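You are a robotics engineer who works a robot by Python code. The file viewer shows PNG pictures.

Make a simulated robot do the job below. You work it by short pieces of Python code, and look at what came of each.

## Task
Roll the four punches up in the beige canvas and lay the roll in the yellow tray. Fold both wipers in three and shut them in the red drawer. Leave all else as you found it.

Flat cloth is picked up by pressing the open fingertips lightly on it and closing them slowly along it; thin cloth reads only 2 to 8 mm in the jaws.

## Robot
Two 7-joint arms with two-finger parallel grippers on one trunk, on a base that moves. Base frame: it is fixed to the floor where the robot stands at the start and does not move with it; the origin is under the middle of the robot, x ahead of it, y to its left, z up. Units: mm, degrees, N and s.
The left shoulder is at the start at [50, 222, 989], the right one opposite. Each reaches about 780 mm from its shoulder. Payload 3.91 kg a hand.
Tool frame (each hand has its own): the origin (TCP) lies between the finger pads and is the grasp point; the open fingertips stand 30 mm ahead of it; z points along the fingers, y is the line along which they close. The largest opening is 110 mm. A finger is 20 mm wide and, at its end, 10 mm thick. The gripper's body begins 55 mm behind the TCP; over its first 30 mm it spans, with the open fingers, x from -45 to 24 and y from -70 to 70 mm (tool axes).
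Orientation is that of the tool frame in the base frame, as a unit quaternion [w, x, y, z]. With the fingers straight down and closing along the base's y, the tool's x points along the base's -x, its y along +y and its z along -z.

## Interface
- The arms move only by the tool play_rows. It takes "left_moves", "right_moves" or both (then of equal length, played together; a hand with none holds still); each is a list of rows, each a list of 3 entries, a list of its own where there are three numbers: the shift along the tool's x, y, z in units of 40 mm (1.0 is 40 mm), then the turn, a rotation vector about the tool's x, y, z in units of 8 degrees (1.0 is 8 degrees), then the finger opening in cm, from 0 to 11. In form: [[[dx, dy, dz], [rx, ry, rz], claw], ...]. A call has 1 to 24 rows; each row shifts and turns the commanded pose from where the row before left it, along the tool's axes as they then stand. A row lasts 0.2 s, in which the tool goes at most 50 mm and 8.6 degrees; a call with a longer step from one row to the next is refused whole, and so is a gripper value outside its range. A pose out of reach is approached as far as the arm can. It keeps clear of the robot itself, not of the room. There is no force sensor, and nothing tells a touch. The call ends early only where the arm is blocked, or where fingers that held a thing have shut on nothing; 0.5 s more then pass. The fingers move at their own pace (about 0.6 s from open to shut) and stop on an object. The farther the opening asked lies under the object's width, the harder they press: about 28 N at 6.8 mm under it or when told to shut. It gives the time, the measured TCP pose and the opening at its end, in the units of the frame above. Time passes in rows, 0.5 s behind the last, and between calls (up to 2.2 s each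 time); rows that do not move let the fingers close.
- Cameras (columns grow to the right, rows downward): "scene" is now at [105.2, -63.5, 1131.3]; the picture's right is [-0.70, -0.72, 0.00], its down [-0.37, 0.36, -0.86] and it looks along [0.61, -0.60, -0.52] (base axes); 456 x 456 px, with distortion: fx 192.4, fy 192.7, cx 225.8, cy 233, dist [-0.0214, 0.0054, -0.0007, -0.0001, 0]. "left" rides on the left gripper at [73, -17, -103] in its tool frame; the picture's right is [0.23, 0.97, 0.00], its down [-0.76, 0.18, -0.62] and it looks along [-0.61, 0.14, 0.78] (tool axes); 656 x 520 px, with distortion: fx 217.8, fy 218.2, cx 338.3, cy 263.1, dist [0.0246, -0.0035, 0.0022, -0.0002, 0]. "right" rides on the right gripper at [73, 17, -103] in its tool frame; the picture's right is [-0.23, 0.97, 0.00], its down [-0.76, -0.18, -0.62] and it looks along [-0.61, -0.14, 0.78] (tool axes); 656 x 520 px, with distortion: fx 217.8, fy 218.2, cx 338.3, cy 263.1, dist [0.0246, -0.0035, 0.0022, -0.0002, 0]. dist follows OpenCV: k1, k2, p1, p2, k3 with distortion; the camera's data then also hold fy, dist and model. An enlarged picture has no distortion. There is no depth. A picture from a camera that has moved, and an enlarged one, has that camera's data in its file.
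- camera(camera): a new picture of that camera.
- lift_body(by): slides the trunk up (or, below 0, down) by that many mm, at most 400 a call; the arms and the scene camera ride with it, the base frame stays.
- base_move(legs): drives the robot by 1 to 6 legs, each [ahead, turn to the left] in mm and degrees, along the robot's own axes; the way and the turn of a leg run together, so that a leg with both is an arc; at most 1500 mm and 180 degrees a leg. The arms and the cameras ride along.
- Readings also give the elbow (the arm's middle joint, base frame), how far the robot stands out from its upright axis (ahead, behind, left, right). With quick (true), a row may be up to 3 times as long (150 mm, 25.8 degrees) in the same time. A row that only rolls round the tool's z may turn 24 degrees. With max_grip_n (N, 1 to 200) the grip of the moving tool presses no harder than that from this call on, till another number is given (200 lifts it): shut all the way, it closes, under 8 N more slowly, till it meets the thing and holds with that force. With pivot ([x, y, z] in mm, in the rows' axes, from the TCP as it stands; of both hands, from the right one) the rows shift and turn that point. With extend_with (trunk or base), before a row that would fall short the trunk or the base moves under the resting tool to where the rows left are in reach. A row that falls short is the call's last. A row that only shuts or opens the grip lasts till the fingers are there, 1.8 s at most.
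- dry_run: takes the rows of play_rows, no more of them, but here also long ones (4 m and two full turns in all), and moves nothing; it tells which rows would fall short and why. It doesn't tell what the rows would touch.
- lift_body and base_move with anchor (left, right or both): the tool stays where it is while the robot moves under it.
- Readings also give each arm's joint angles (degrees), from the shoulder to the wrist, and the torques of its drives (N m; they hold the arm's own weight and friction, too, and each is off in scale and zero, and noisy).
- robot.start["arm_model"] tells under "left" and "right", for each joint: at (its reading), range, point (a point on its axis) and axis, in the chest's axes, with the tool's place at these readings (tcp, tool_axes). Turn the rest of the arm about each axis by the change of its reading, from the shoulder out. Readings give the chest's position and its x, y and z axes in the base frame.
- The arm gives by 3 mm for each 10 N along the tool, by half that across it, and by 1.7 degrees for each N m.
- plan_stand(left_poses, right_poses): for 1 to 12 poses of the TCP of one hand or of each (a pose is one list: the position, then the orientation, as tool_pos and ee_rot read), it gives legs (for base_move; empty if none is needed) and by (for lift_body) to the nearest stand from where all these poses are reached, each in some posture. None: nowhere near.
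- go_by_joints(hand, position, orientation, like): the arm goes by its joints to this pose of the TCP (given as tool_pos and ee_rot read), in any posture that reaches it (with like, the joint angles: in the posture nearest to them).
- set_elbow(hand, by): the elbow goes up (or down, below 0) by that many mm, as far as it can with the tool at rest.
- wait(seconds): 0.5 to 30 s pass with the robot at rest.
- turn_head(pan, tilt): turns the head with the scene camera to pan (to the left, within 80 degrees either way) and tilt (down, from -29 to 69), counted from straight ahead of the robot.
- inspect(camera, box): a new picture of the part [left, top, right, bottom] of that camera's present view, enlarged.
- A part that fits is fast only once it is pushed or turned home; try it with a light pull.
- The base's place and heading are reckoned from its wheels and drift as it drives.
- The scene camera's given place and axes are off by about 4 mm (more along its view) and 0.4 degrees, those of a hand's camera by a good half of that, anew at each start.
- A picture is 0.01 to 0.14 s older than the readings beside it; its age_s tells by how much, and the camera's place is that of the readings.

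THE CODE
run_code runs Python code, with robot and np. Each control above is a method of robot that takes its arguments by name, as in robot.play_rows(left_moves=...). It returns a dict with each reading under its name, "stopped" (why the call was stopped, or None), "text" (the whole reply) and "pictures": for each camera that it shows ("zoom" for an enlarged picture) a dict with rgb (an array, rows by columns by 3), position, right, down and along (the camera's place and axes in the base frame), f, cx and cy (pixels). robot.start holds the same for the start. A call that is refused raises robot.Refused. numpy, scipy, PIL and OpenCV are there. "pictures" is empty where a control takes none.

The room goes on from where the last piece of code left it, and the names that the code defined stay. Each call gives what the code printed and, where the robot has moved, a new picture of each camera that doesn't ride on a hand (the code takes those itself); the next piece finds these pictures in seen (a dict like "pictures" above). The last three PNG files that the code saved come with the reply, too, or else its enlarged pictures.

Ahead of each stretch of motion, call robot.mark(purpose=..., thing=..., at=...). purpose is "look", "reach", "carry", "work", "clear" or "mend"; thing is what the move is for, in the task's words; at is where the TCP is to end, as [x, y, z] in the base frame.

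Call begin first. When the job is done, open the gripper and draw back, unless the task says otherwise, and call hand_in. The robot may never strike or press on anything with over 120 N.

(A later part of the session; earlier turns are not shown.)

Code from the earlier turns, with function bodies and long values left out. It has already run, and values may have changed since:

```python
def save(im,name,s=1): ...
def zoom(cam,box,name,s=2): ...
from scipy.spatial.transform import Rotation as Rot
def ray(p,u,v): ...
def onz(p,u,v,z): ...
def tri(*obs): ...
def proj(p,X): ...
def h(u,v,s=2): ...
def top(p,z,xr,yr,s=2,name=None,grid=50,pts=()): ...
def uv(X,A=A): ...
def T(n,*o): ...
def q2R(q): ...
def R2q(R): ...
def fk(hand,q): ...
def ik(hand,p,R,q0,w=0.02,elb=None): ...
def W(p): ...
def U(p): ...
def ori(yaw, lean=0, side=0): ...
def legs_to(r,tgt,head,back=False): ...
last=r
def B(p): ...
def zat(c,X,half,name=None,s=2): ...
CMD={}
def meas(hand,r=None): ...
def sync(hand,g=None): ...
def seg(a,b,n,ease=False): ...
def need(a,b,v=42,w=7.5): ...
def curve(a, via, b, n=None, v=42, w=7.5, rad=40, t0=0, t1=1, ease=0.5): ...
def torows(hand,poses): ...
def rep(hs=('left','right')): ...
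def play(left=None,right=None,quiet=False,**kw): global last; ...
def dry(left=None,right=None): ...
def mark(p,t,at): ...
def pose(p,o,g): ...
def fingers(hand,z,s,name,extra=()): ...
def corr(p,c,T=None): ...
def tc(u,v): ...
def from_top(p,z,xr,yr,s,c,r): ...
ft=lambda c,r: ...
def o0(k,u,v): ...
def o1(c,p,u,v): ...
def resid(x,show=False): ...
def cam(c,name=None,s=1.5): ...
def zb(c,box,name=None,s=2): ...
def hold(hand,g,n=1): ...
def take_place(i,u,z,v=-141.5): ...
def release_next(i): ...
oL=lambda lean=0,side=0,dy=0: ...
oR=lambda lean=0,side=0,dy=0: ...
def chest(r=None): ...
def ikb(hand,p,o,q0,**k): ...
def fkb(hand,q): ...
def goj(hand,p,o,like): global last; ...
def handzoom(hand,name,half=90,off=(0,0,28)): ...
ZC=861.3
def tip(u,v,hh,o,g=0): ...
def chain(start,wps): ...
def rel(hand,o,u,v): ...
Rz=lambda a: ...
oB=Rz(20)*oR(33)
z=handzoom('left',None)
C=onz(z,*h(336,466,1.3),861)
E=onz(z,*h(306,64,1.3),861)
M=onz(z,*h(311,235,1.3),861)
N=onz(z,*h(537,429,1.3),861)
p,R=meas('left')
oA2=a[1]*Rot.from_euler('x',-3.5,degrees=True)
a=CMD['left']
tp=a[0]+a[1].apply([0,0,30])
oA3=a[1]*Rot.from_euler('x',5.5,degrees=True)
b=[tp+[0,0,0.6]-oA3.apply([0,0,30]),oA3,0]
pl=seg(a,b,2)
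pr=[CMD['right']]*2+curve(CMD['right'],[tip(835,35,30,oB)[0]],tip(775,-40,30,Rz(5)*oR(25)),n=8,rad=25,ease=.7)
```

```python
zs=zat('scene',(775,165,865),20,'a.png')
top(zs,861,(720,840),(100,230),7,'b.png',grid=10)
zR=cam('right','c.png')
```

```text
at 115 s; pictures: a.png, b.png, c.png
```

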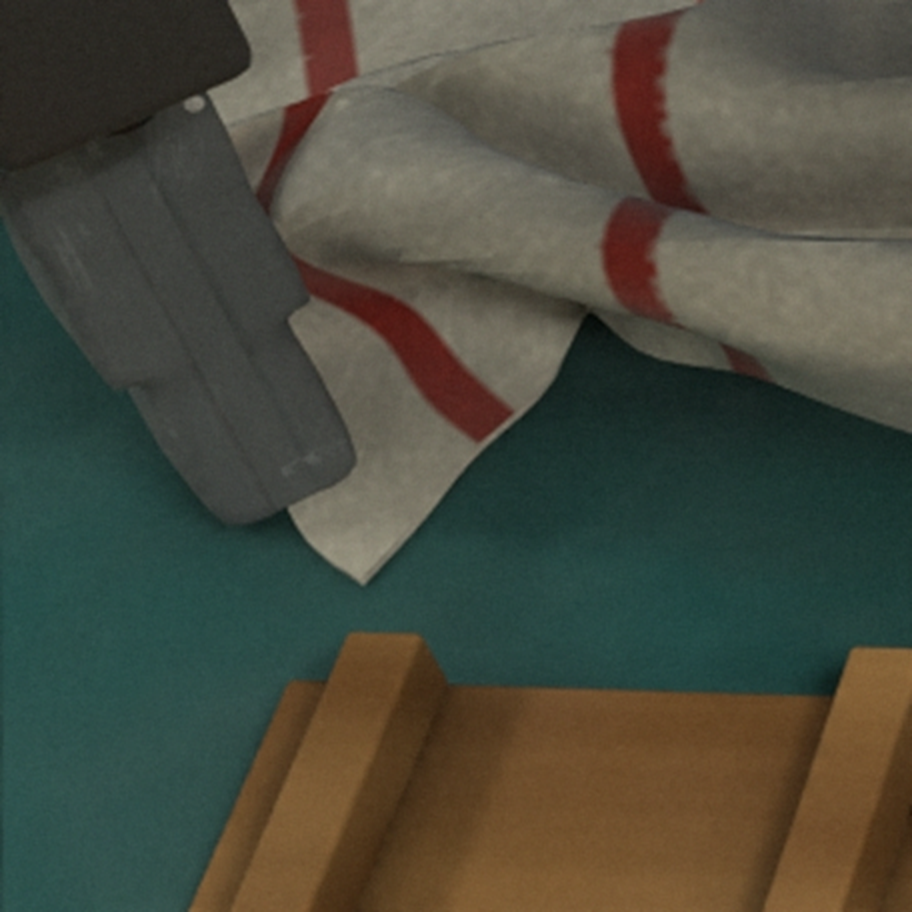

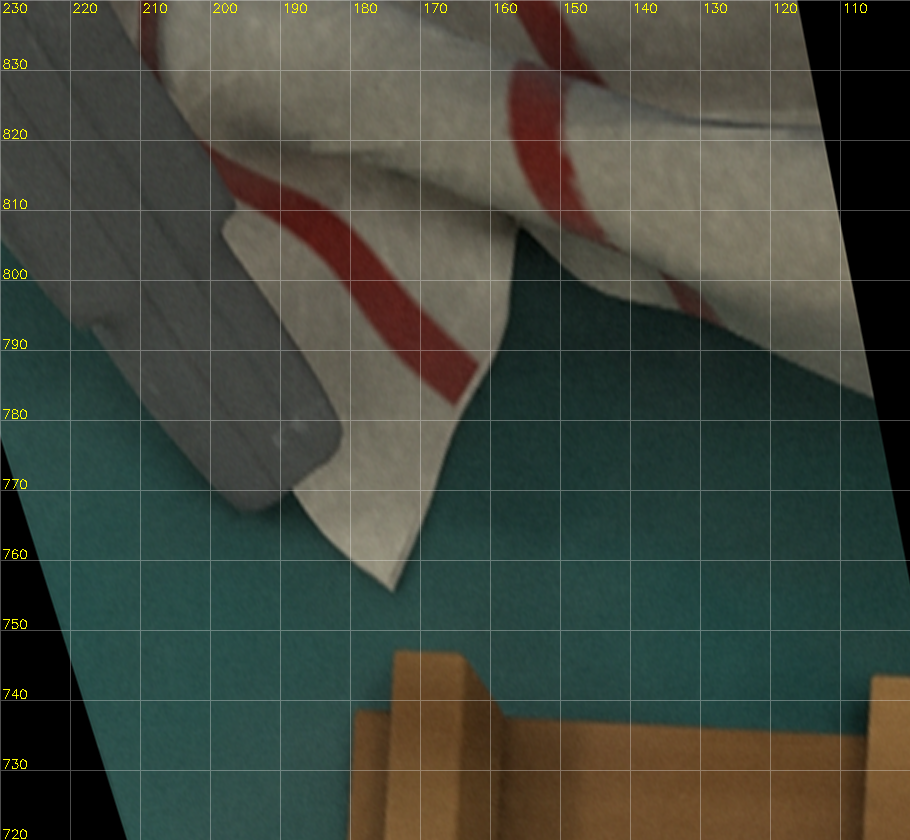

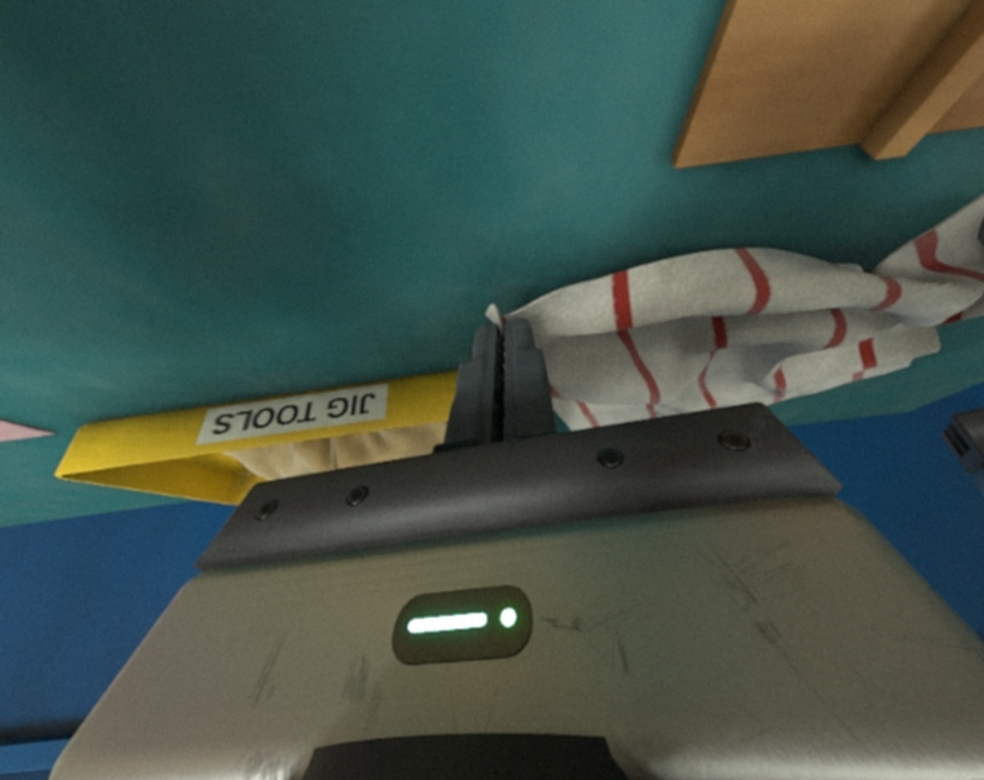

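```python
o4=Rz(66)*oL(0);ot=o4*Rot.from_euler('x',-4,degrees=True)
F=np.array([769.5,181,ZC])      # outer finger's face
def at_outer(o,g,dz): return [F+[0,0,dz]+o.apply([0,g/2,-30]),o,g]
a=CMD['left']
pl=chain(a,[([a[0]+[0,0,7],a[1],0],1),(at_outer(ot,0,5),4),(at_outer(ot,0,-1.2),1)])
gs=[8,16,24,31,39]
for i,g in enumerate(gs):
    q=at_outer(ot,g,-1.2);q[2]=([0]+gs)[i];pl.append(q)
pl+=[at_outer(ot,39,-1.2),at_outer(o4,39,-2.0),at_outer(o4,39,-3.0)]
pr=seg(CMD['right'],[CMD['right'][0]+[2,14,0],CMD['right'][1],0],2)
mark('mend','striped wiper',pl[-1][0])
play(left=pl,right=pr)
handzoom('left','a.png',110)
zs=zat('scene',(775,165,865),20,'b.png')
```

```text
left at [786.5 173.6 891.8] err [-0.8  0.5  3.5] [-0.2 -0.1  0.3] w 38.9 q [90.6, 36.8, -114.4, 65.9, -79.1, 68.2, 93.4] tq [9.5, 0.07, 3.11, -0.42, 0.06, -0.26, 0.06] elb [ 539.  280. 1184.]
right at [763.9 -26.6 918.8] err [-0.5  0.5  0.3] [-0.  -0.3  0.1] w 2.2 q [80.9, -2.0, -97.2, 69.7, 59.2, -71.9, 73.4] tq [14.92, -1.49, 5.0, 0.5, -0.38, 0.19, 0.04] elb [ 579. -299. 1140.]
t 118.4 chest [ 236.9 -105.4 1189.4] stopped None
at 118 s; pictures: scene, a.png, b.png
```

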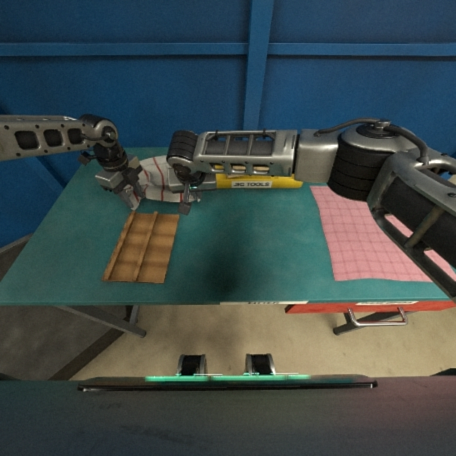

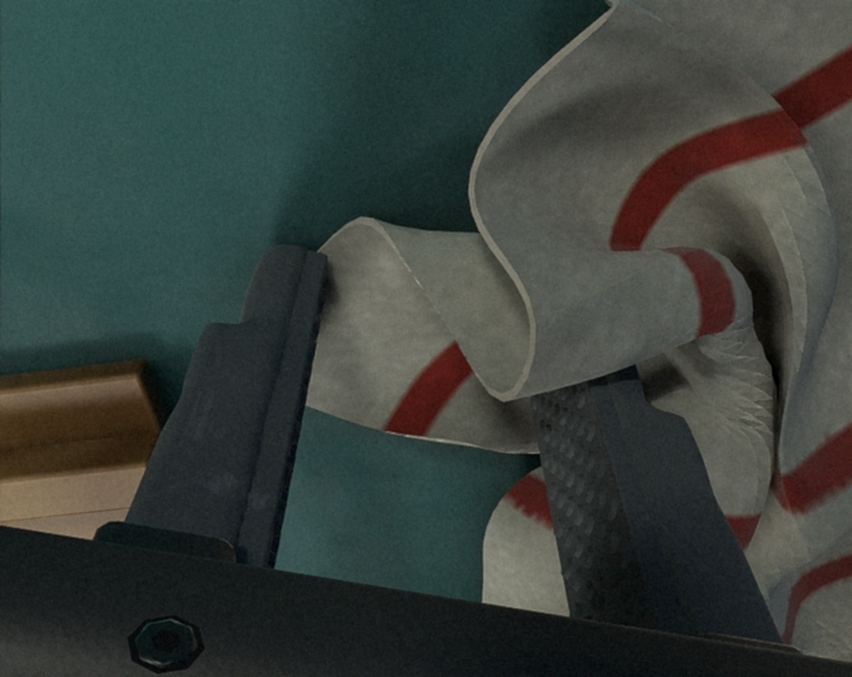

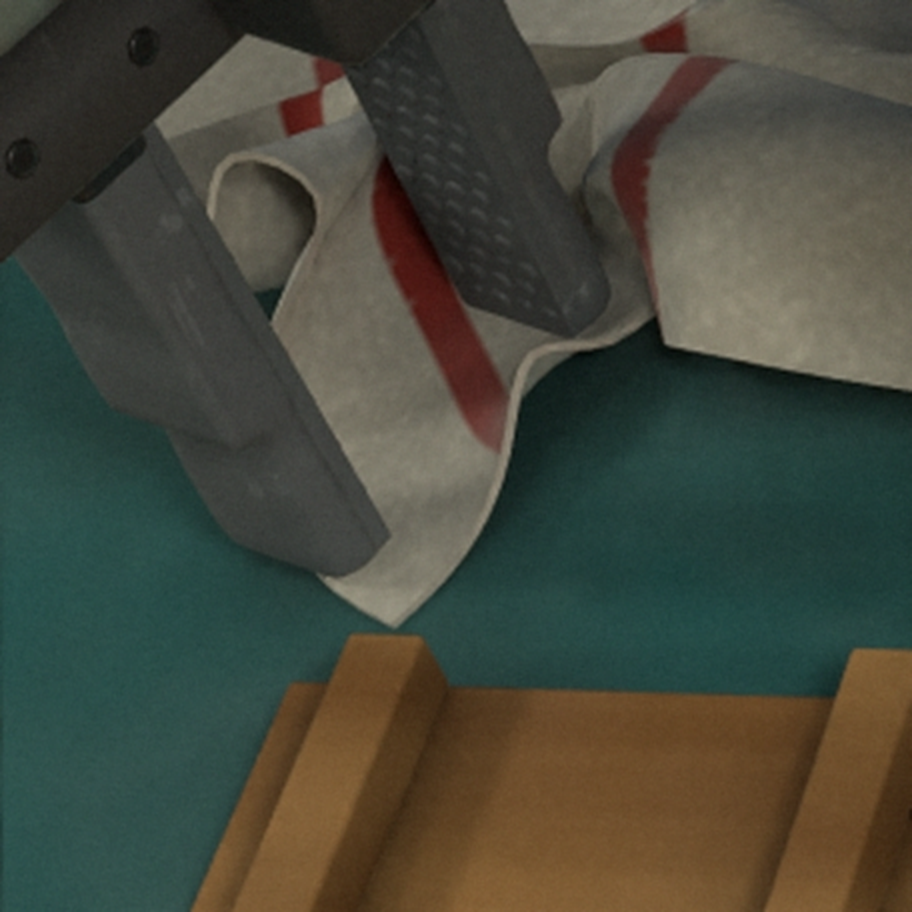

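```python
z=handzoom('left',None,110)
p,R=meas('left')
for a_,b_ in [((510,398),(262,158)),((362,217),(274,328)),((410,434),(500,425))]:
    X,e=tri((z,*h(*a_,1.3)),(zs,*h(*b_)));print(X,e,R.inv().apply(X-p).round(1))
```

```text
[798.1 183.3 899.9] [0.6, 0.6] [13.6  6.8 -8.1]
[786.  194.8 874.3] [6.7, 6.7] [19.3 -9.  17.4]
[779.7 158.2 868.4] [1.0, 1.0] [-16.8  -0.1  23.4]
at 118 s; pictures: 289_zoom.png
```

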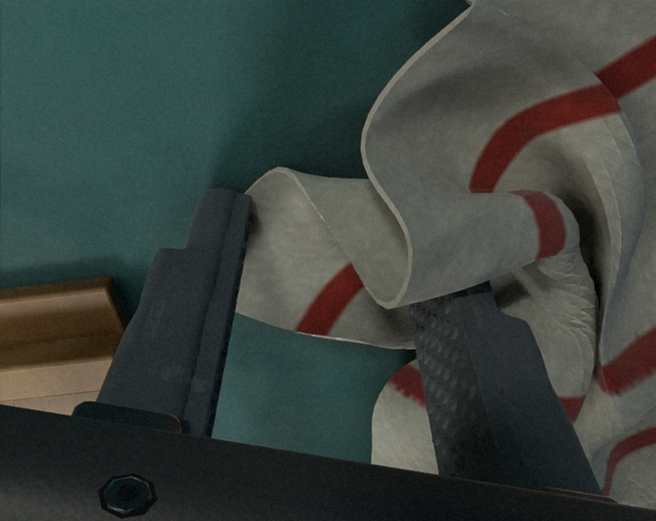

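```python
a=CMD['left']
pl=seg(a,[a[0]+o4.apply([-9,-7,-0.5]),o4,0],8)
mark('mend','striped wiper',pl[-1][0])
play(left=pl+[pl[-1]])
handzoom('left','a.png',110)
zs=zat('scene',(775,165,865),20,'b.png')
```

```text
left at [777.2 168.3 891.9] err [-0.1  0.6  3.1] [-0.4 -0.4  0.2] w 0.0 q [91.3, 38.3, -114.8, 70.2, -80.2, 67.4, 96.1] tq [9.42, 0.14, 3.23, 0.53, 0.27, 0.19, 0.04] elb [ 534.  287. 1187.]
t 120.4 chest [ 237.2 -105.3 1189.4] stopped None
at 120 s; pictures: scene, a.png, b.png
```

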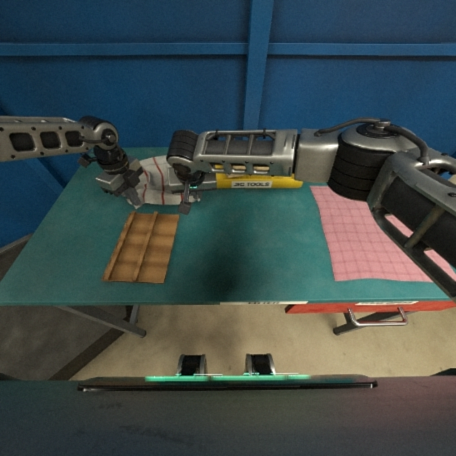

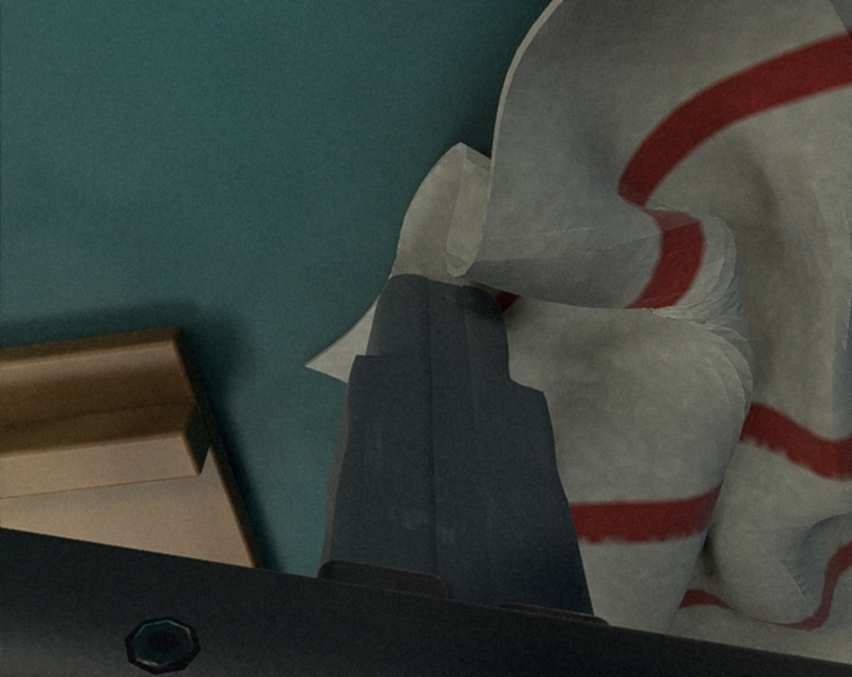

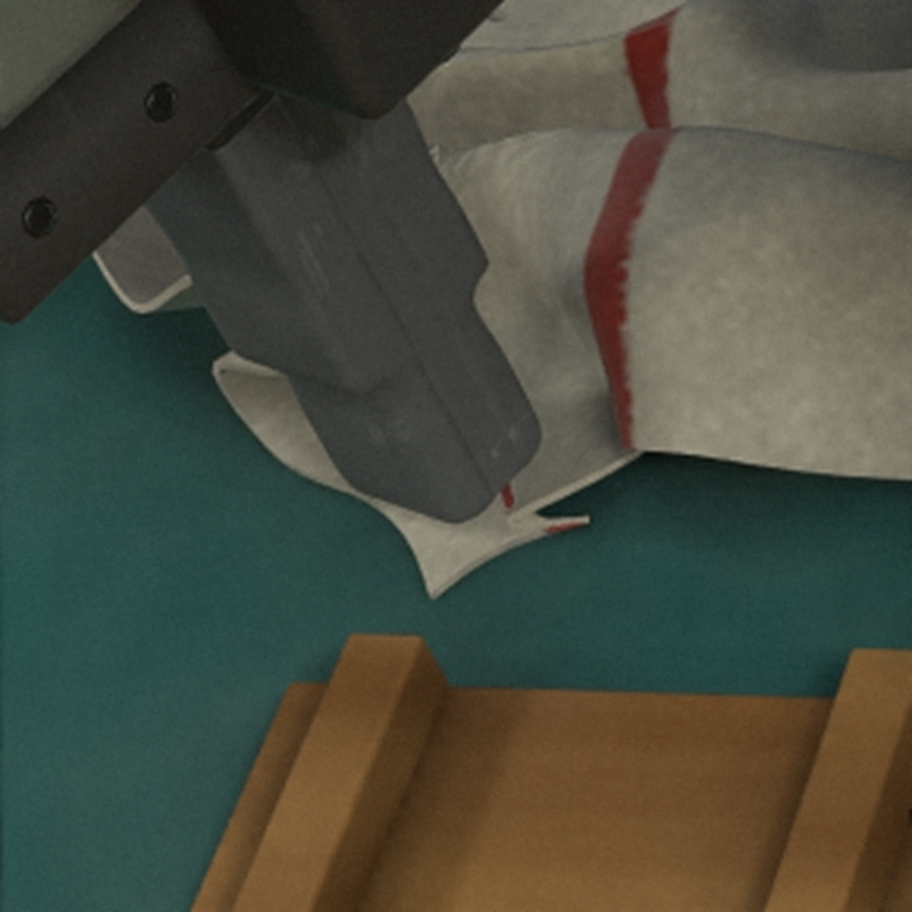

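```python
a=CMD['left']
pl=seg(a,[a[0]+[0,0,32],o4,0],3)
mark('mend','striped wiper',pl[-1][0])
play(left=pl)
handzoom('left','a.png',130)
zs=zat('scene',(775,165,875),25,'b.png')
```

```text
left at [776.  168.7 920.6] err [-1.3  1.  -0.2] [-0.3 -0.   0. ] w 0.0 q [94.5, 39.6, -113.9, 72.3, -79.6, 70.9, 96.5] tq [12.84, -0.21, 5.01, -0.89, 0.15, 0.1, -0.06] elb [ 529.  292. 1200.]
t 121.4 chest [ 237.6 -105.1 1189.4] stopped None
at 121 s; pictures: scene, a.png, b.png
```

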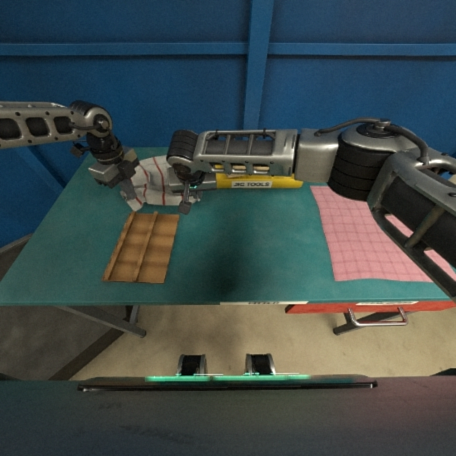

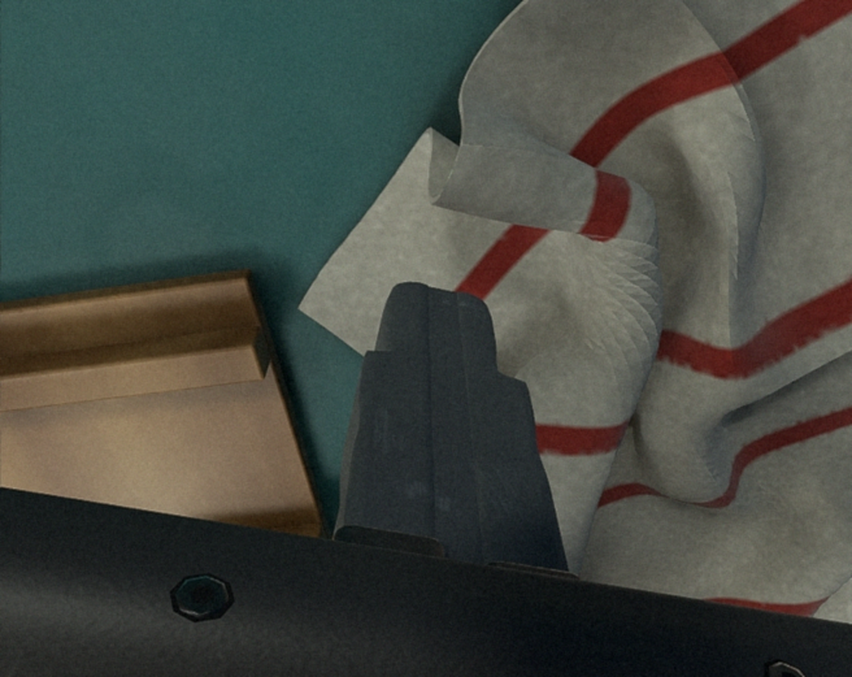

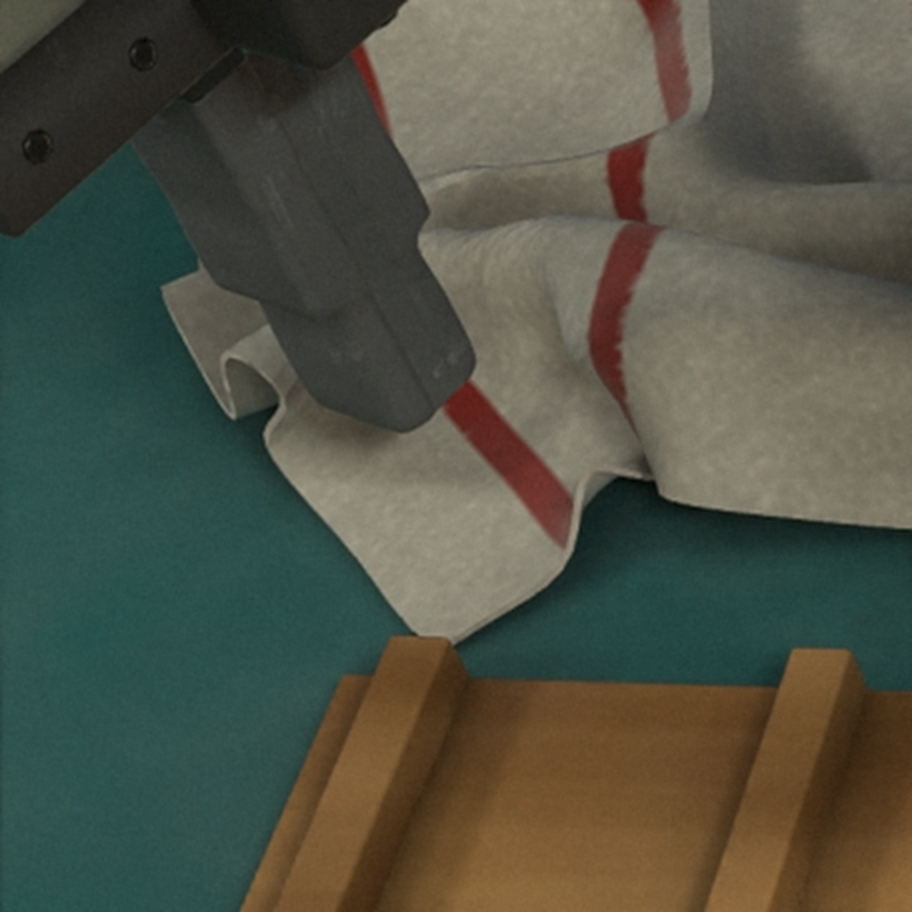

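```python
top(zs,861,(720,840),(100,230),7,'a.png',grid=10)
z=handzoom('left',None,130)
top(z,861,(720,840),(100,230),7,'b.png',grid=10)
print(onz(z,*h(299,308,1.3),861))
```

```text
[744.4704504  164.61145205 861.        ]
at 121 s; pictures: a.png, b.png
```

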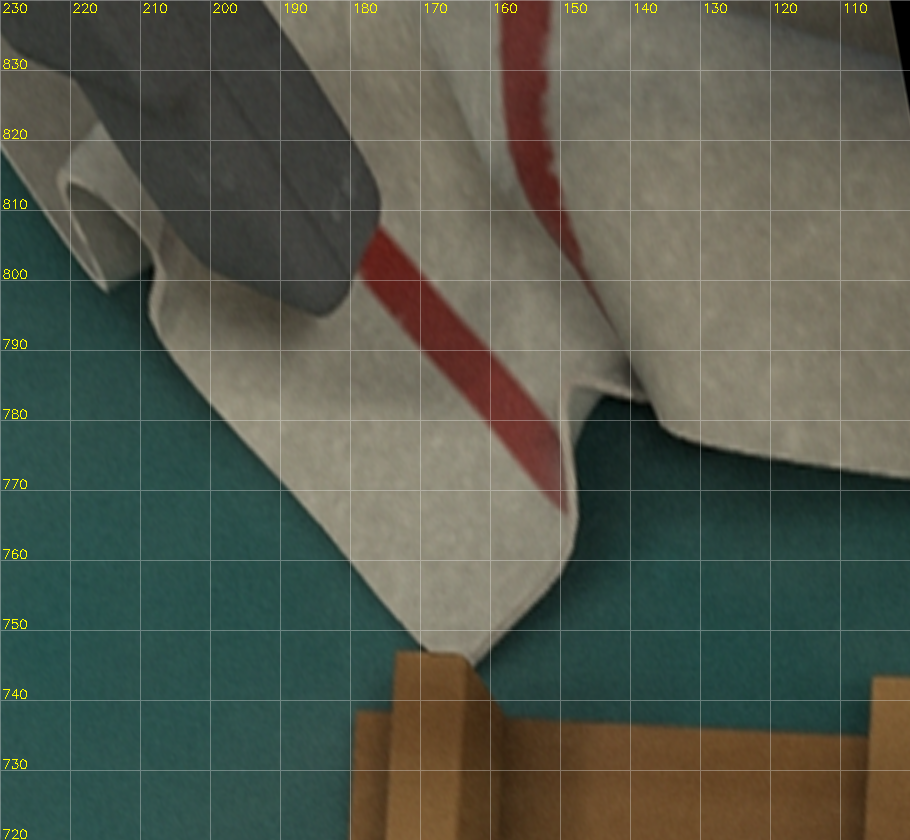

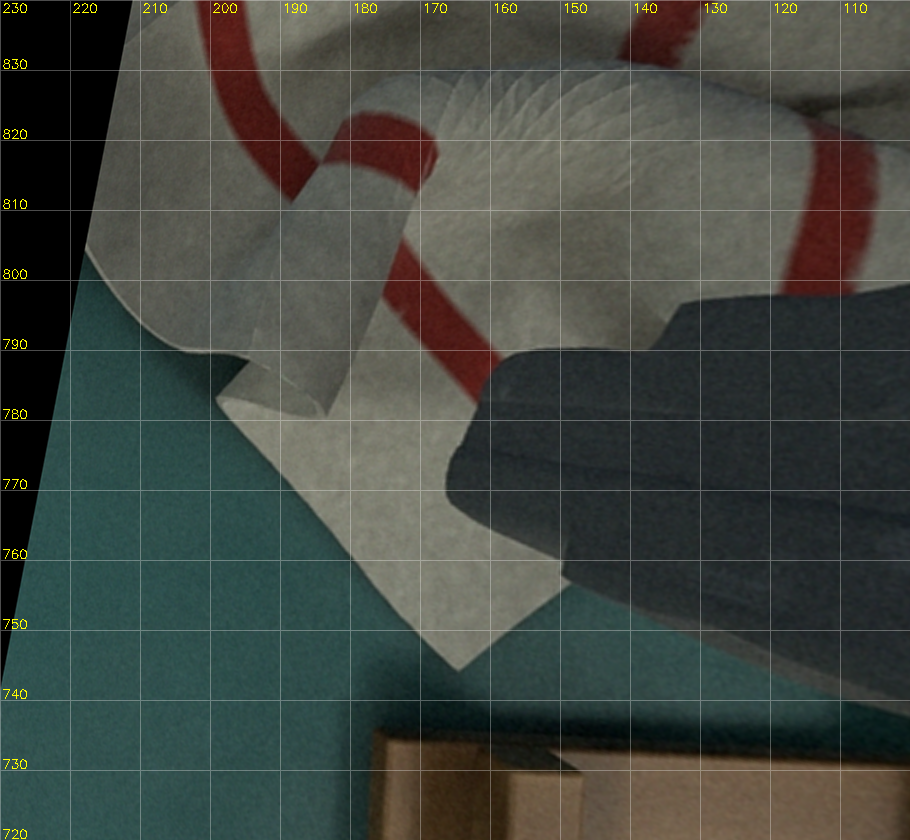

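```python
o5=Rz(47)*oL(0)*Rot.from_euler('x',0.8,degrees=True)
pl=seg(CMD['left'],tip(769,155,27,o5,36),3)
mark('mend','striped wiper',tip(769,155,-4,o5)[0])
play(left=pl)
z=handzoom('left','a.png',110)
zs=zat('scene',(775,155,875),22,'b.png')
```

```text
left at [768.1 155.5 917.2] err [-1.2  0.8 -1.1] [-0.3 -0.1 -0.2] w 36.0 q [94.7, 38.7, -114.9, 74.5, -80.0, 70.7, 80.3] tq [12.56, 0.52, 5.3, -0.53, 0.02, 0.02, 0.02] elb [ 533.  288. 1202.]
t 122.5 chest [ 237.7 -105.  1190.6] stopped None
at 122 s; pictures: scene, a.png, b.png
```

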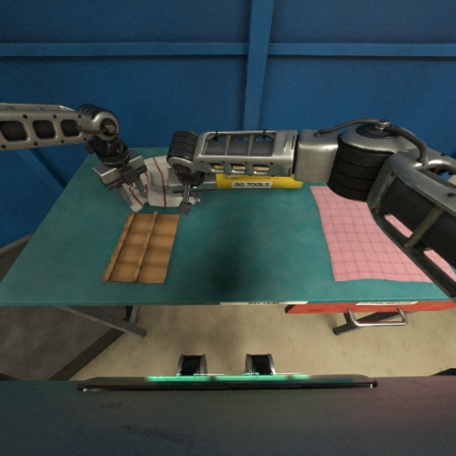

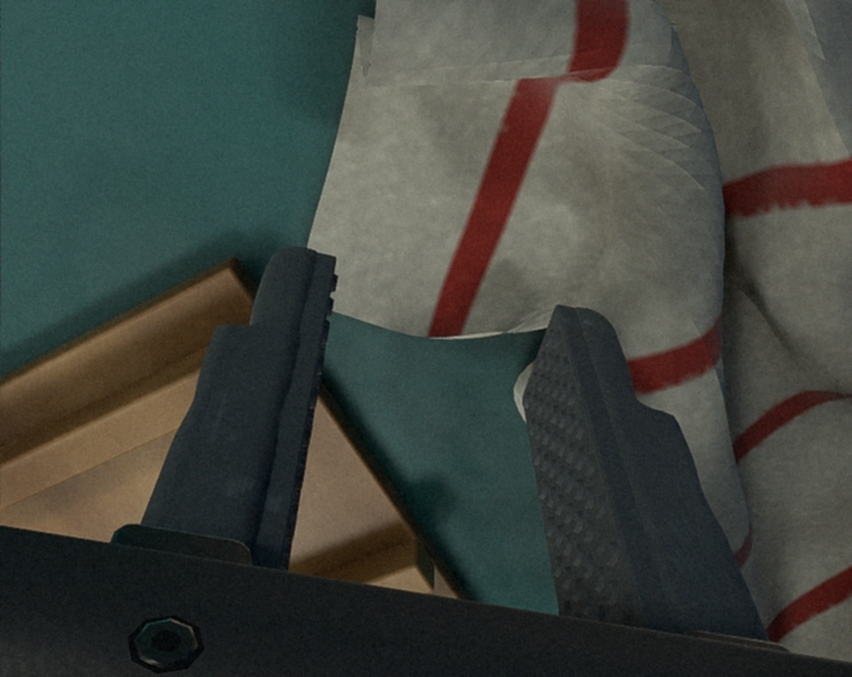

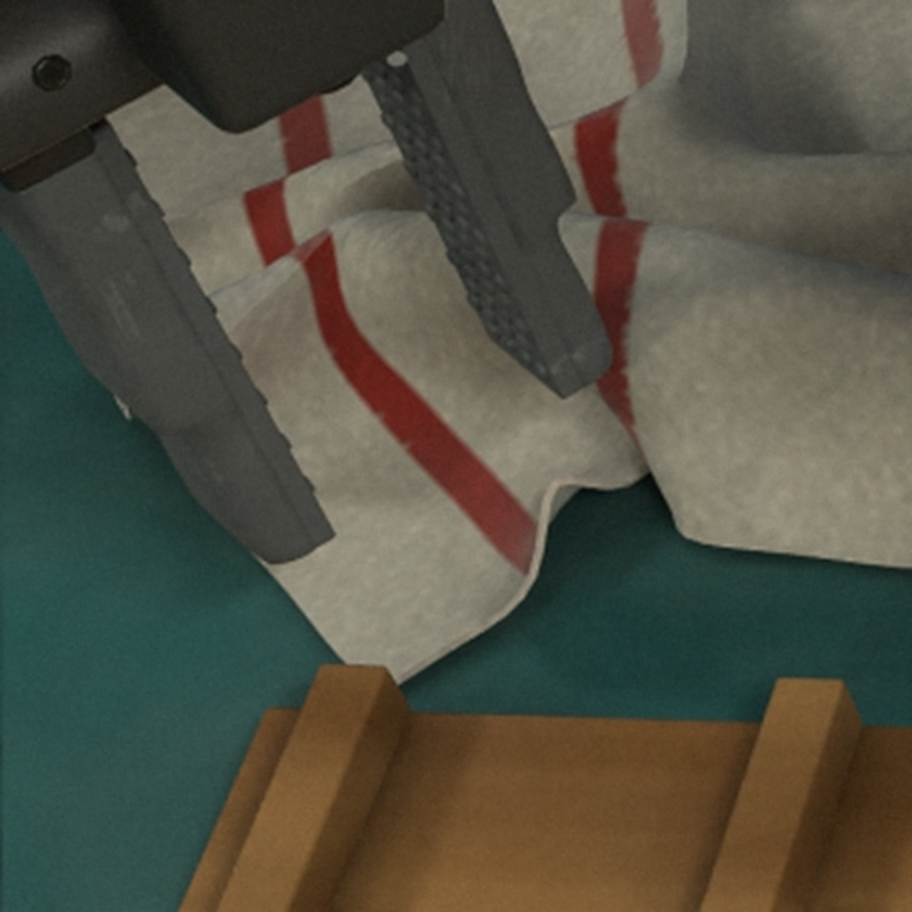

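```python
p,R=meas('left')
def epi(z1,q1,z2,curve2):
    # point on a polyline in z2 that best meets the ray of q1 in z1
    best=None
    for (a,b) in zip(curve2[:-1],curve2[1:]):
        for t in np.linspace(0,1,15):
            q=np.array(a)*(1-t)+np.array(b)*t;X,e=tri((z1,*q1),(z2,*q))
            if best is None or e[0]<best[1]: best=(X,e[0])
    return best
cv=[h(*q,1.3) for q in [(333,313),(380,328),(430,337),(465,337),(510,332),(548,327)]]
for q in [(397,683),(505,615),(531,568),(550,487),(580,486),(615,490),(645,472)]:
    X,e=epi(zs,h(*q),z,cv);print(q,X,e,R.inv().apply(X-p).round(1))
X,e=tri((zs,*h(686,537)),(z,*h(515,392,1.3)));print(X,e,R.inv().apply(X-p).round(1))
for q in [(308,245),(358,17),(333,313)]:
    X=onz(z,*h(*q,1.3),861);print(X.round(1),R.inv().apply(X-p).round(1))
```

```text
(397, 683) [744.7 159.1 861.6] 2.7 [-13.3 -19.   55.8]
(505, 615) [755.3 147.9 862.5] 0.1 [-14.2  -3.6  54.8]
(531, 568) [761.8 144.4 865.7] 0.1 [-12.3   3.5  51.5]
(550, 487) [772.8 142.3 871.4] 0.0 [-6.3 12.9 45.7]
(580, 486) [775.7 139.4 868.6] 0.0 [-6.5 17.  48.5]
(615, 490) [778.3 136.1 864.9] 0.1 [-7.1 21.2 52.1]
(645, 472) [783.3 133.2 863.5] 0.3 [-5.8 26.9 53.5]
[770.1 123.4 863.8] [0.6, 0.6] [-21.9  23.9  53.2]
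[750.  171.3 861. ] [ -0.8 -23.5  56.4]
[779.6 199.6 861. ] [ 40.1 -21.2  56.3]
[746.1 156.7 861. ] [-14.1 -16.4  56.4]
at 122 s; pictures: none, as the robot has not moved
```

```python
c=p+R.apply([3,1.5,30]);print(c)
pl=chain(CMD['left'],[(tip(c[0]+.8,c[1]-.5,6,o5,33),2),(tip(c[0]+.8,c[1]-.5,-4.5,o5,33),2)])
play(left=pl)
z=handzoom('left','a.png',110)
zs=zat('scene',(775,155,875),22,'b.png')
```

```text
[771.00783536 156.83552439 887.17873053]
left at [771.3 156.7 891.8] err [-0.8  0.6  5. ] [-0.4 -0.3 -0.2] w 32.6 q [91.3, 37.4, -114.9, 71.5, -80.8, 67.9, 79.1] tq [8.21, -0.48, 3.47, -0.12, 0.04, -0.29, -0.02] elb [ 536.  283. 1188.]
t 123.5 chest [ 236.5 -105.3 1190.9] stopped None
at 123 s; pictures: scene, a.png, b.png
```

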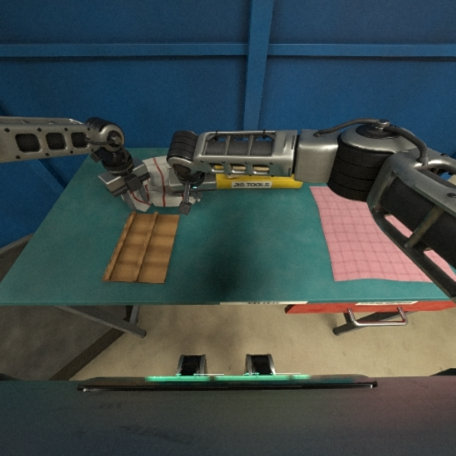

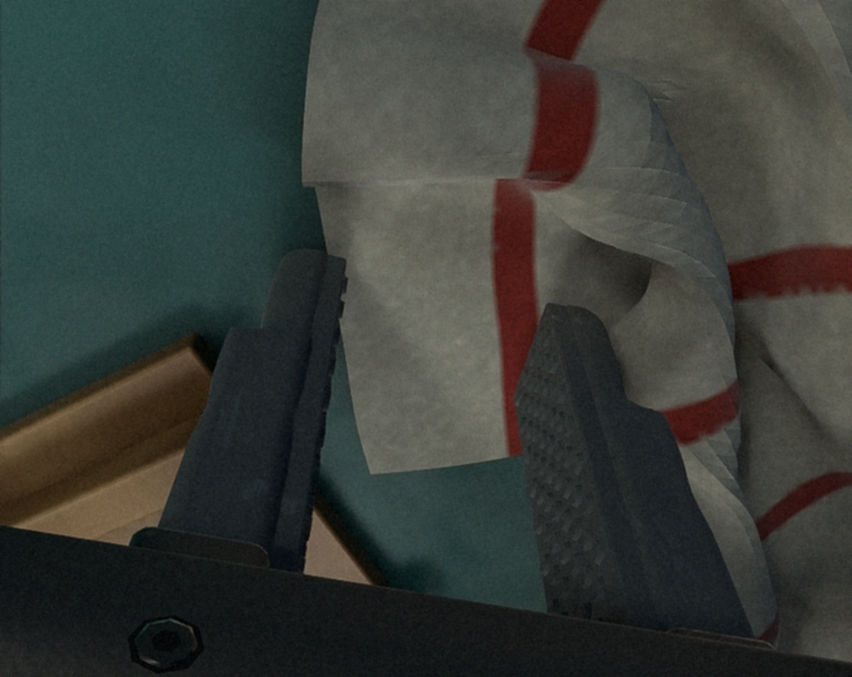

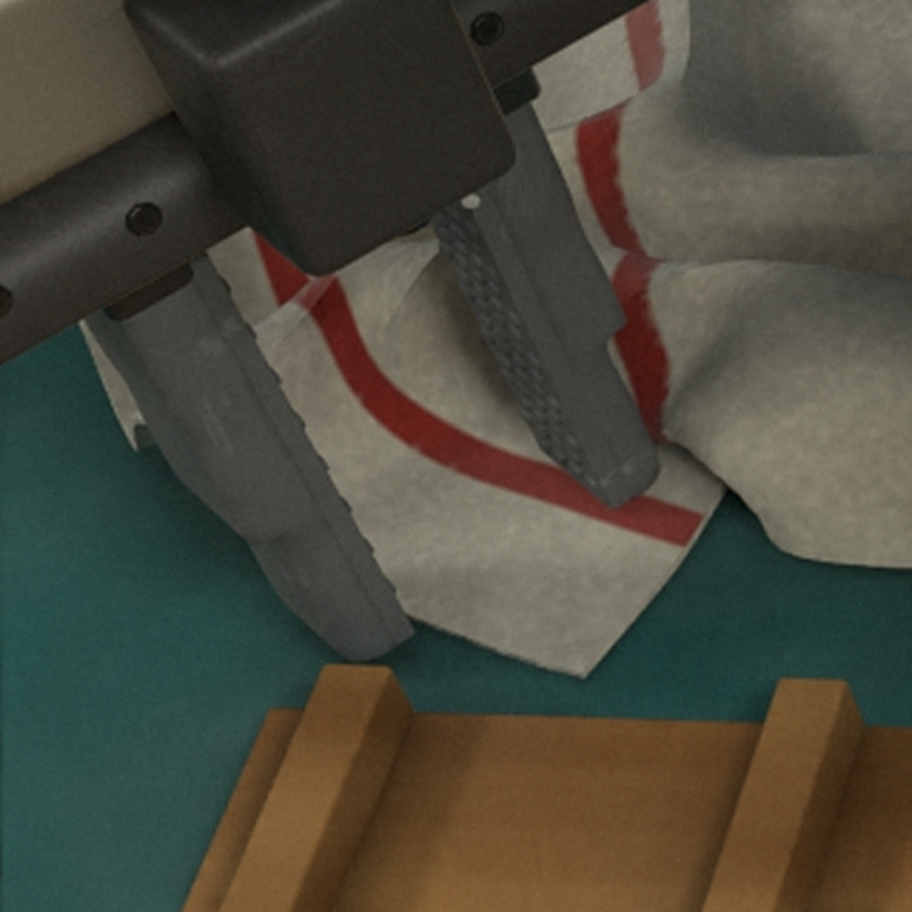

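```python
a=CMD['left']
pl=seg(a,[a[0]+[0,0,45],a[1],38],3)
play(left=pl)
z=handzoom('left','a.png',150)
zs=zat('scene',(790,130,875),32,'b.png')
top(zs,861,(720,860),(70,230),6,'c.png',grid=10);
```

```text
left at [770.7 156.7 931.7] err [-1.4  0.6 -0.1] [-0.2 -0.2  0.1] w 38.8 q [95.8, 39.1, -113.7, 74.6, -79.9, 72.6, 80.2] tq [12.17, -0.75, 5.16, -0.96, 0.08, 0.06, -0.01] elb [ 531.  289. 1207.]
t 124.6 chest [ 237.8 -105.1 1190.5] stopped None
at 125 s; pictures: scene, a.png, b.png, c.png
```

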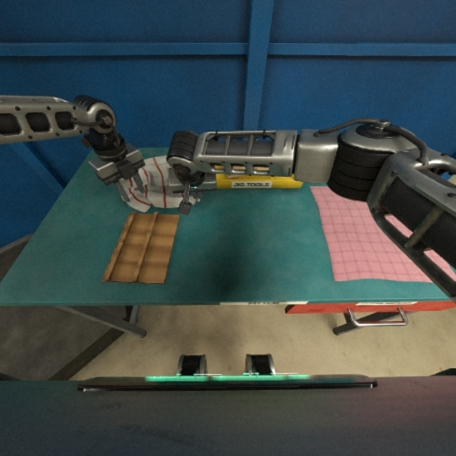

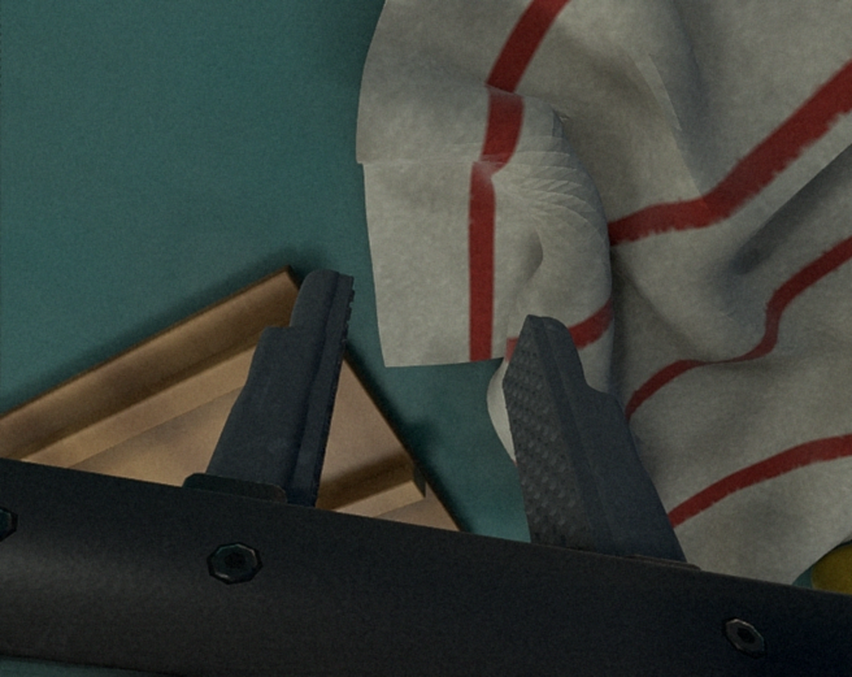

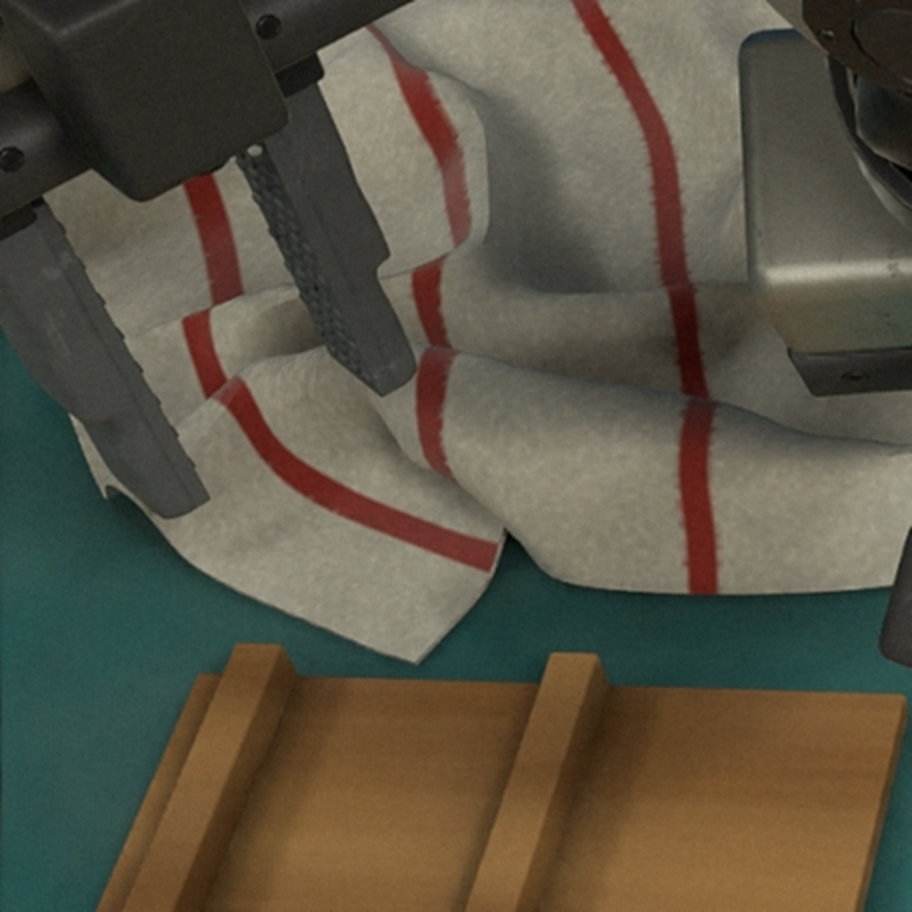

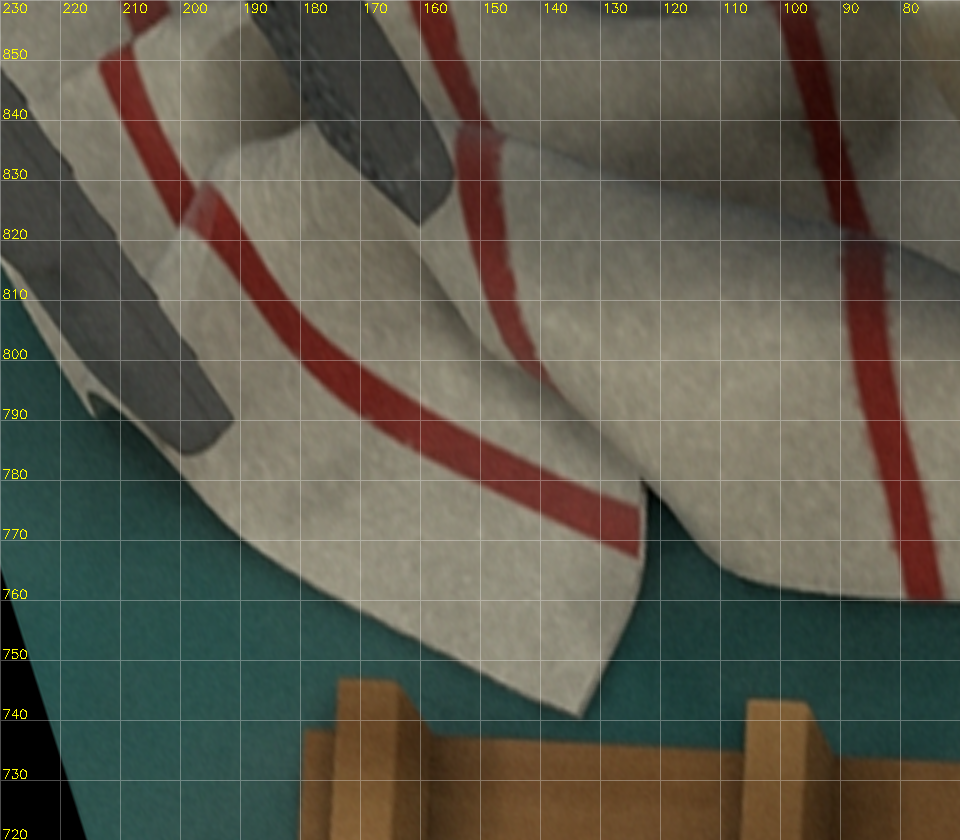

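```python
oh=ori(-90,0,55)
pl=curve(CMD['left'],[(740,215,1010)],pose((690,190,1020),oh,60),n=22,rad=60,ease=0.15)
Bt=tip(735,-50,385,Rz(5)*oR(25))
pr=[CMD['right']]*5+curve(CMD['right'],[tip(780,-5,170,Rz(12)*oR(25))[0]],Bt,n=17,rad=90,ease=.7)
print(max(np.linalg.norm(r_[1])*8 for r_ in torows('left',pl)),max(np.linalg.norm(r_[0])*40 for r_ in torows('right',pr)))
dry(left=pl,right=pr)
q=last['left_joint angles']
for P in pl[3::4]+[pl[-1],pose((720,0,965),oh,0)]:
    q,e,el=ikb('left',P[0],P[1],q);print(q,e)
```

```text
6.95524767463731 28.787471519655234
22 rows: every row is in reach
[  97.8   49.9 -111.7   86.5  -84.8   63.8   61.6] 0.0
[  96.6   61.  -107.4   93.1  -81.7   55.4   31.7] 0.0
[  91.5   69.1 -100.    92.9  -66.9   52.8   -8.9] 0.0
[ 85.4  72.4 -92.9  88.9 -49.6  59.2 -48.2] 0.0
[ 80.7  71.5 -88.6  84.7 -39.4  69.6 -77.7] 0.0
[ 79.2  70.1 -87.2  82.7 -36.9  75.  -89.1] 0.0
[ 76.4  48.3 -92.1  88.1 -44.5  49.4 -75.5] 0.0
at 125 s; pictures: scene
```

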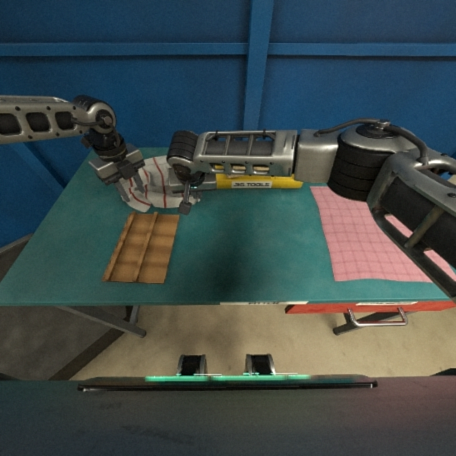

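```python
mark('mend','striped wiper',Bt[0])
play(left=pl,right=pr)
zs=zat('scene',(760,0,1040),95,'a.png')
zL=cam('left','b.png');zR=cam('right','c.png')
```

```text
left at [ 688.9  190.7 1019.3] err [-1.1  0.7 -0.7] [-0.3 -0.1  0.2] w 58.7 q [81.5, 70.5, -90.3, 83.0, -35.6, 74.5, -89.9] tq [8.14, 1.71, 6.29, 0.8, 1.01, 0.05, -0.02] elb [ 406.  391. 1171.]
right at [ 722.5  -51.  1274. ] err [0.1 0.1 0.5] [-0.  -0.2  0.1] w 2.2 q [114.8, -1.4, -71.8, 65.4, 82.8, -104.3, 61.0] tq [13.85, 1.62, 4.25, -1.1, -0.36, 0.28, 0.02] elb [ 555. -302. 1319.]
t 129.5 chest [ 237.7 -105.1 1188.6] stopped None
at 132 s; pictures: scene, a.png, b.png, c.png
```

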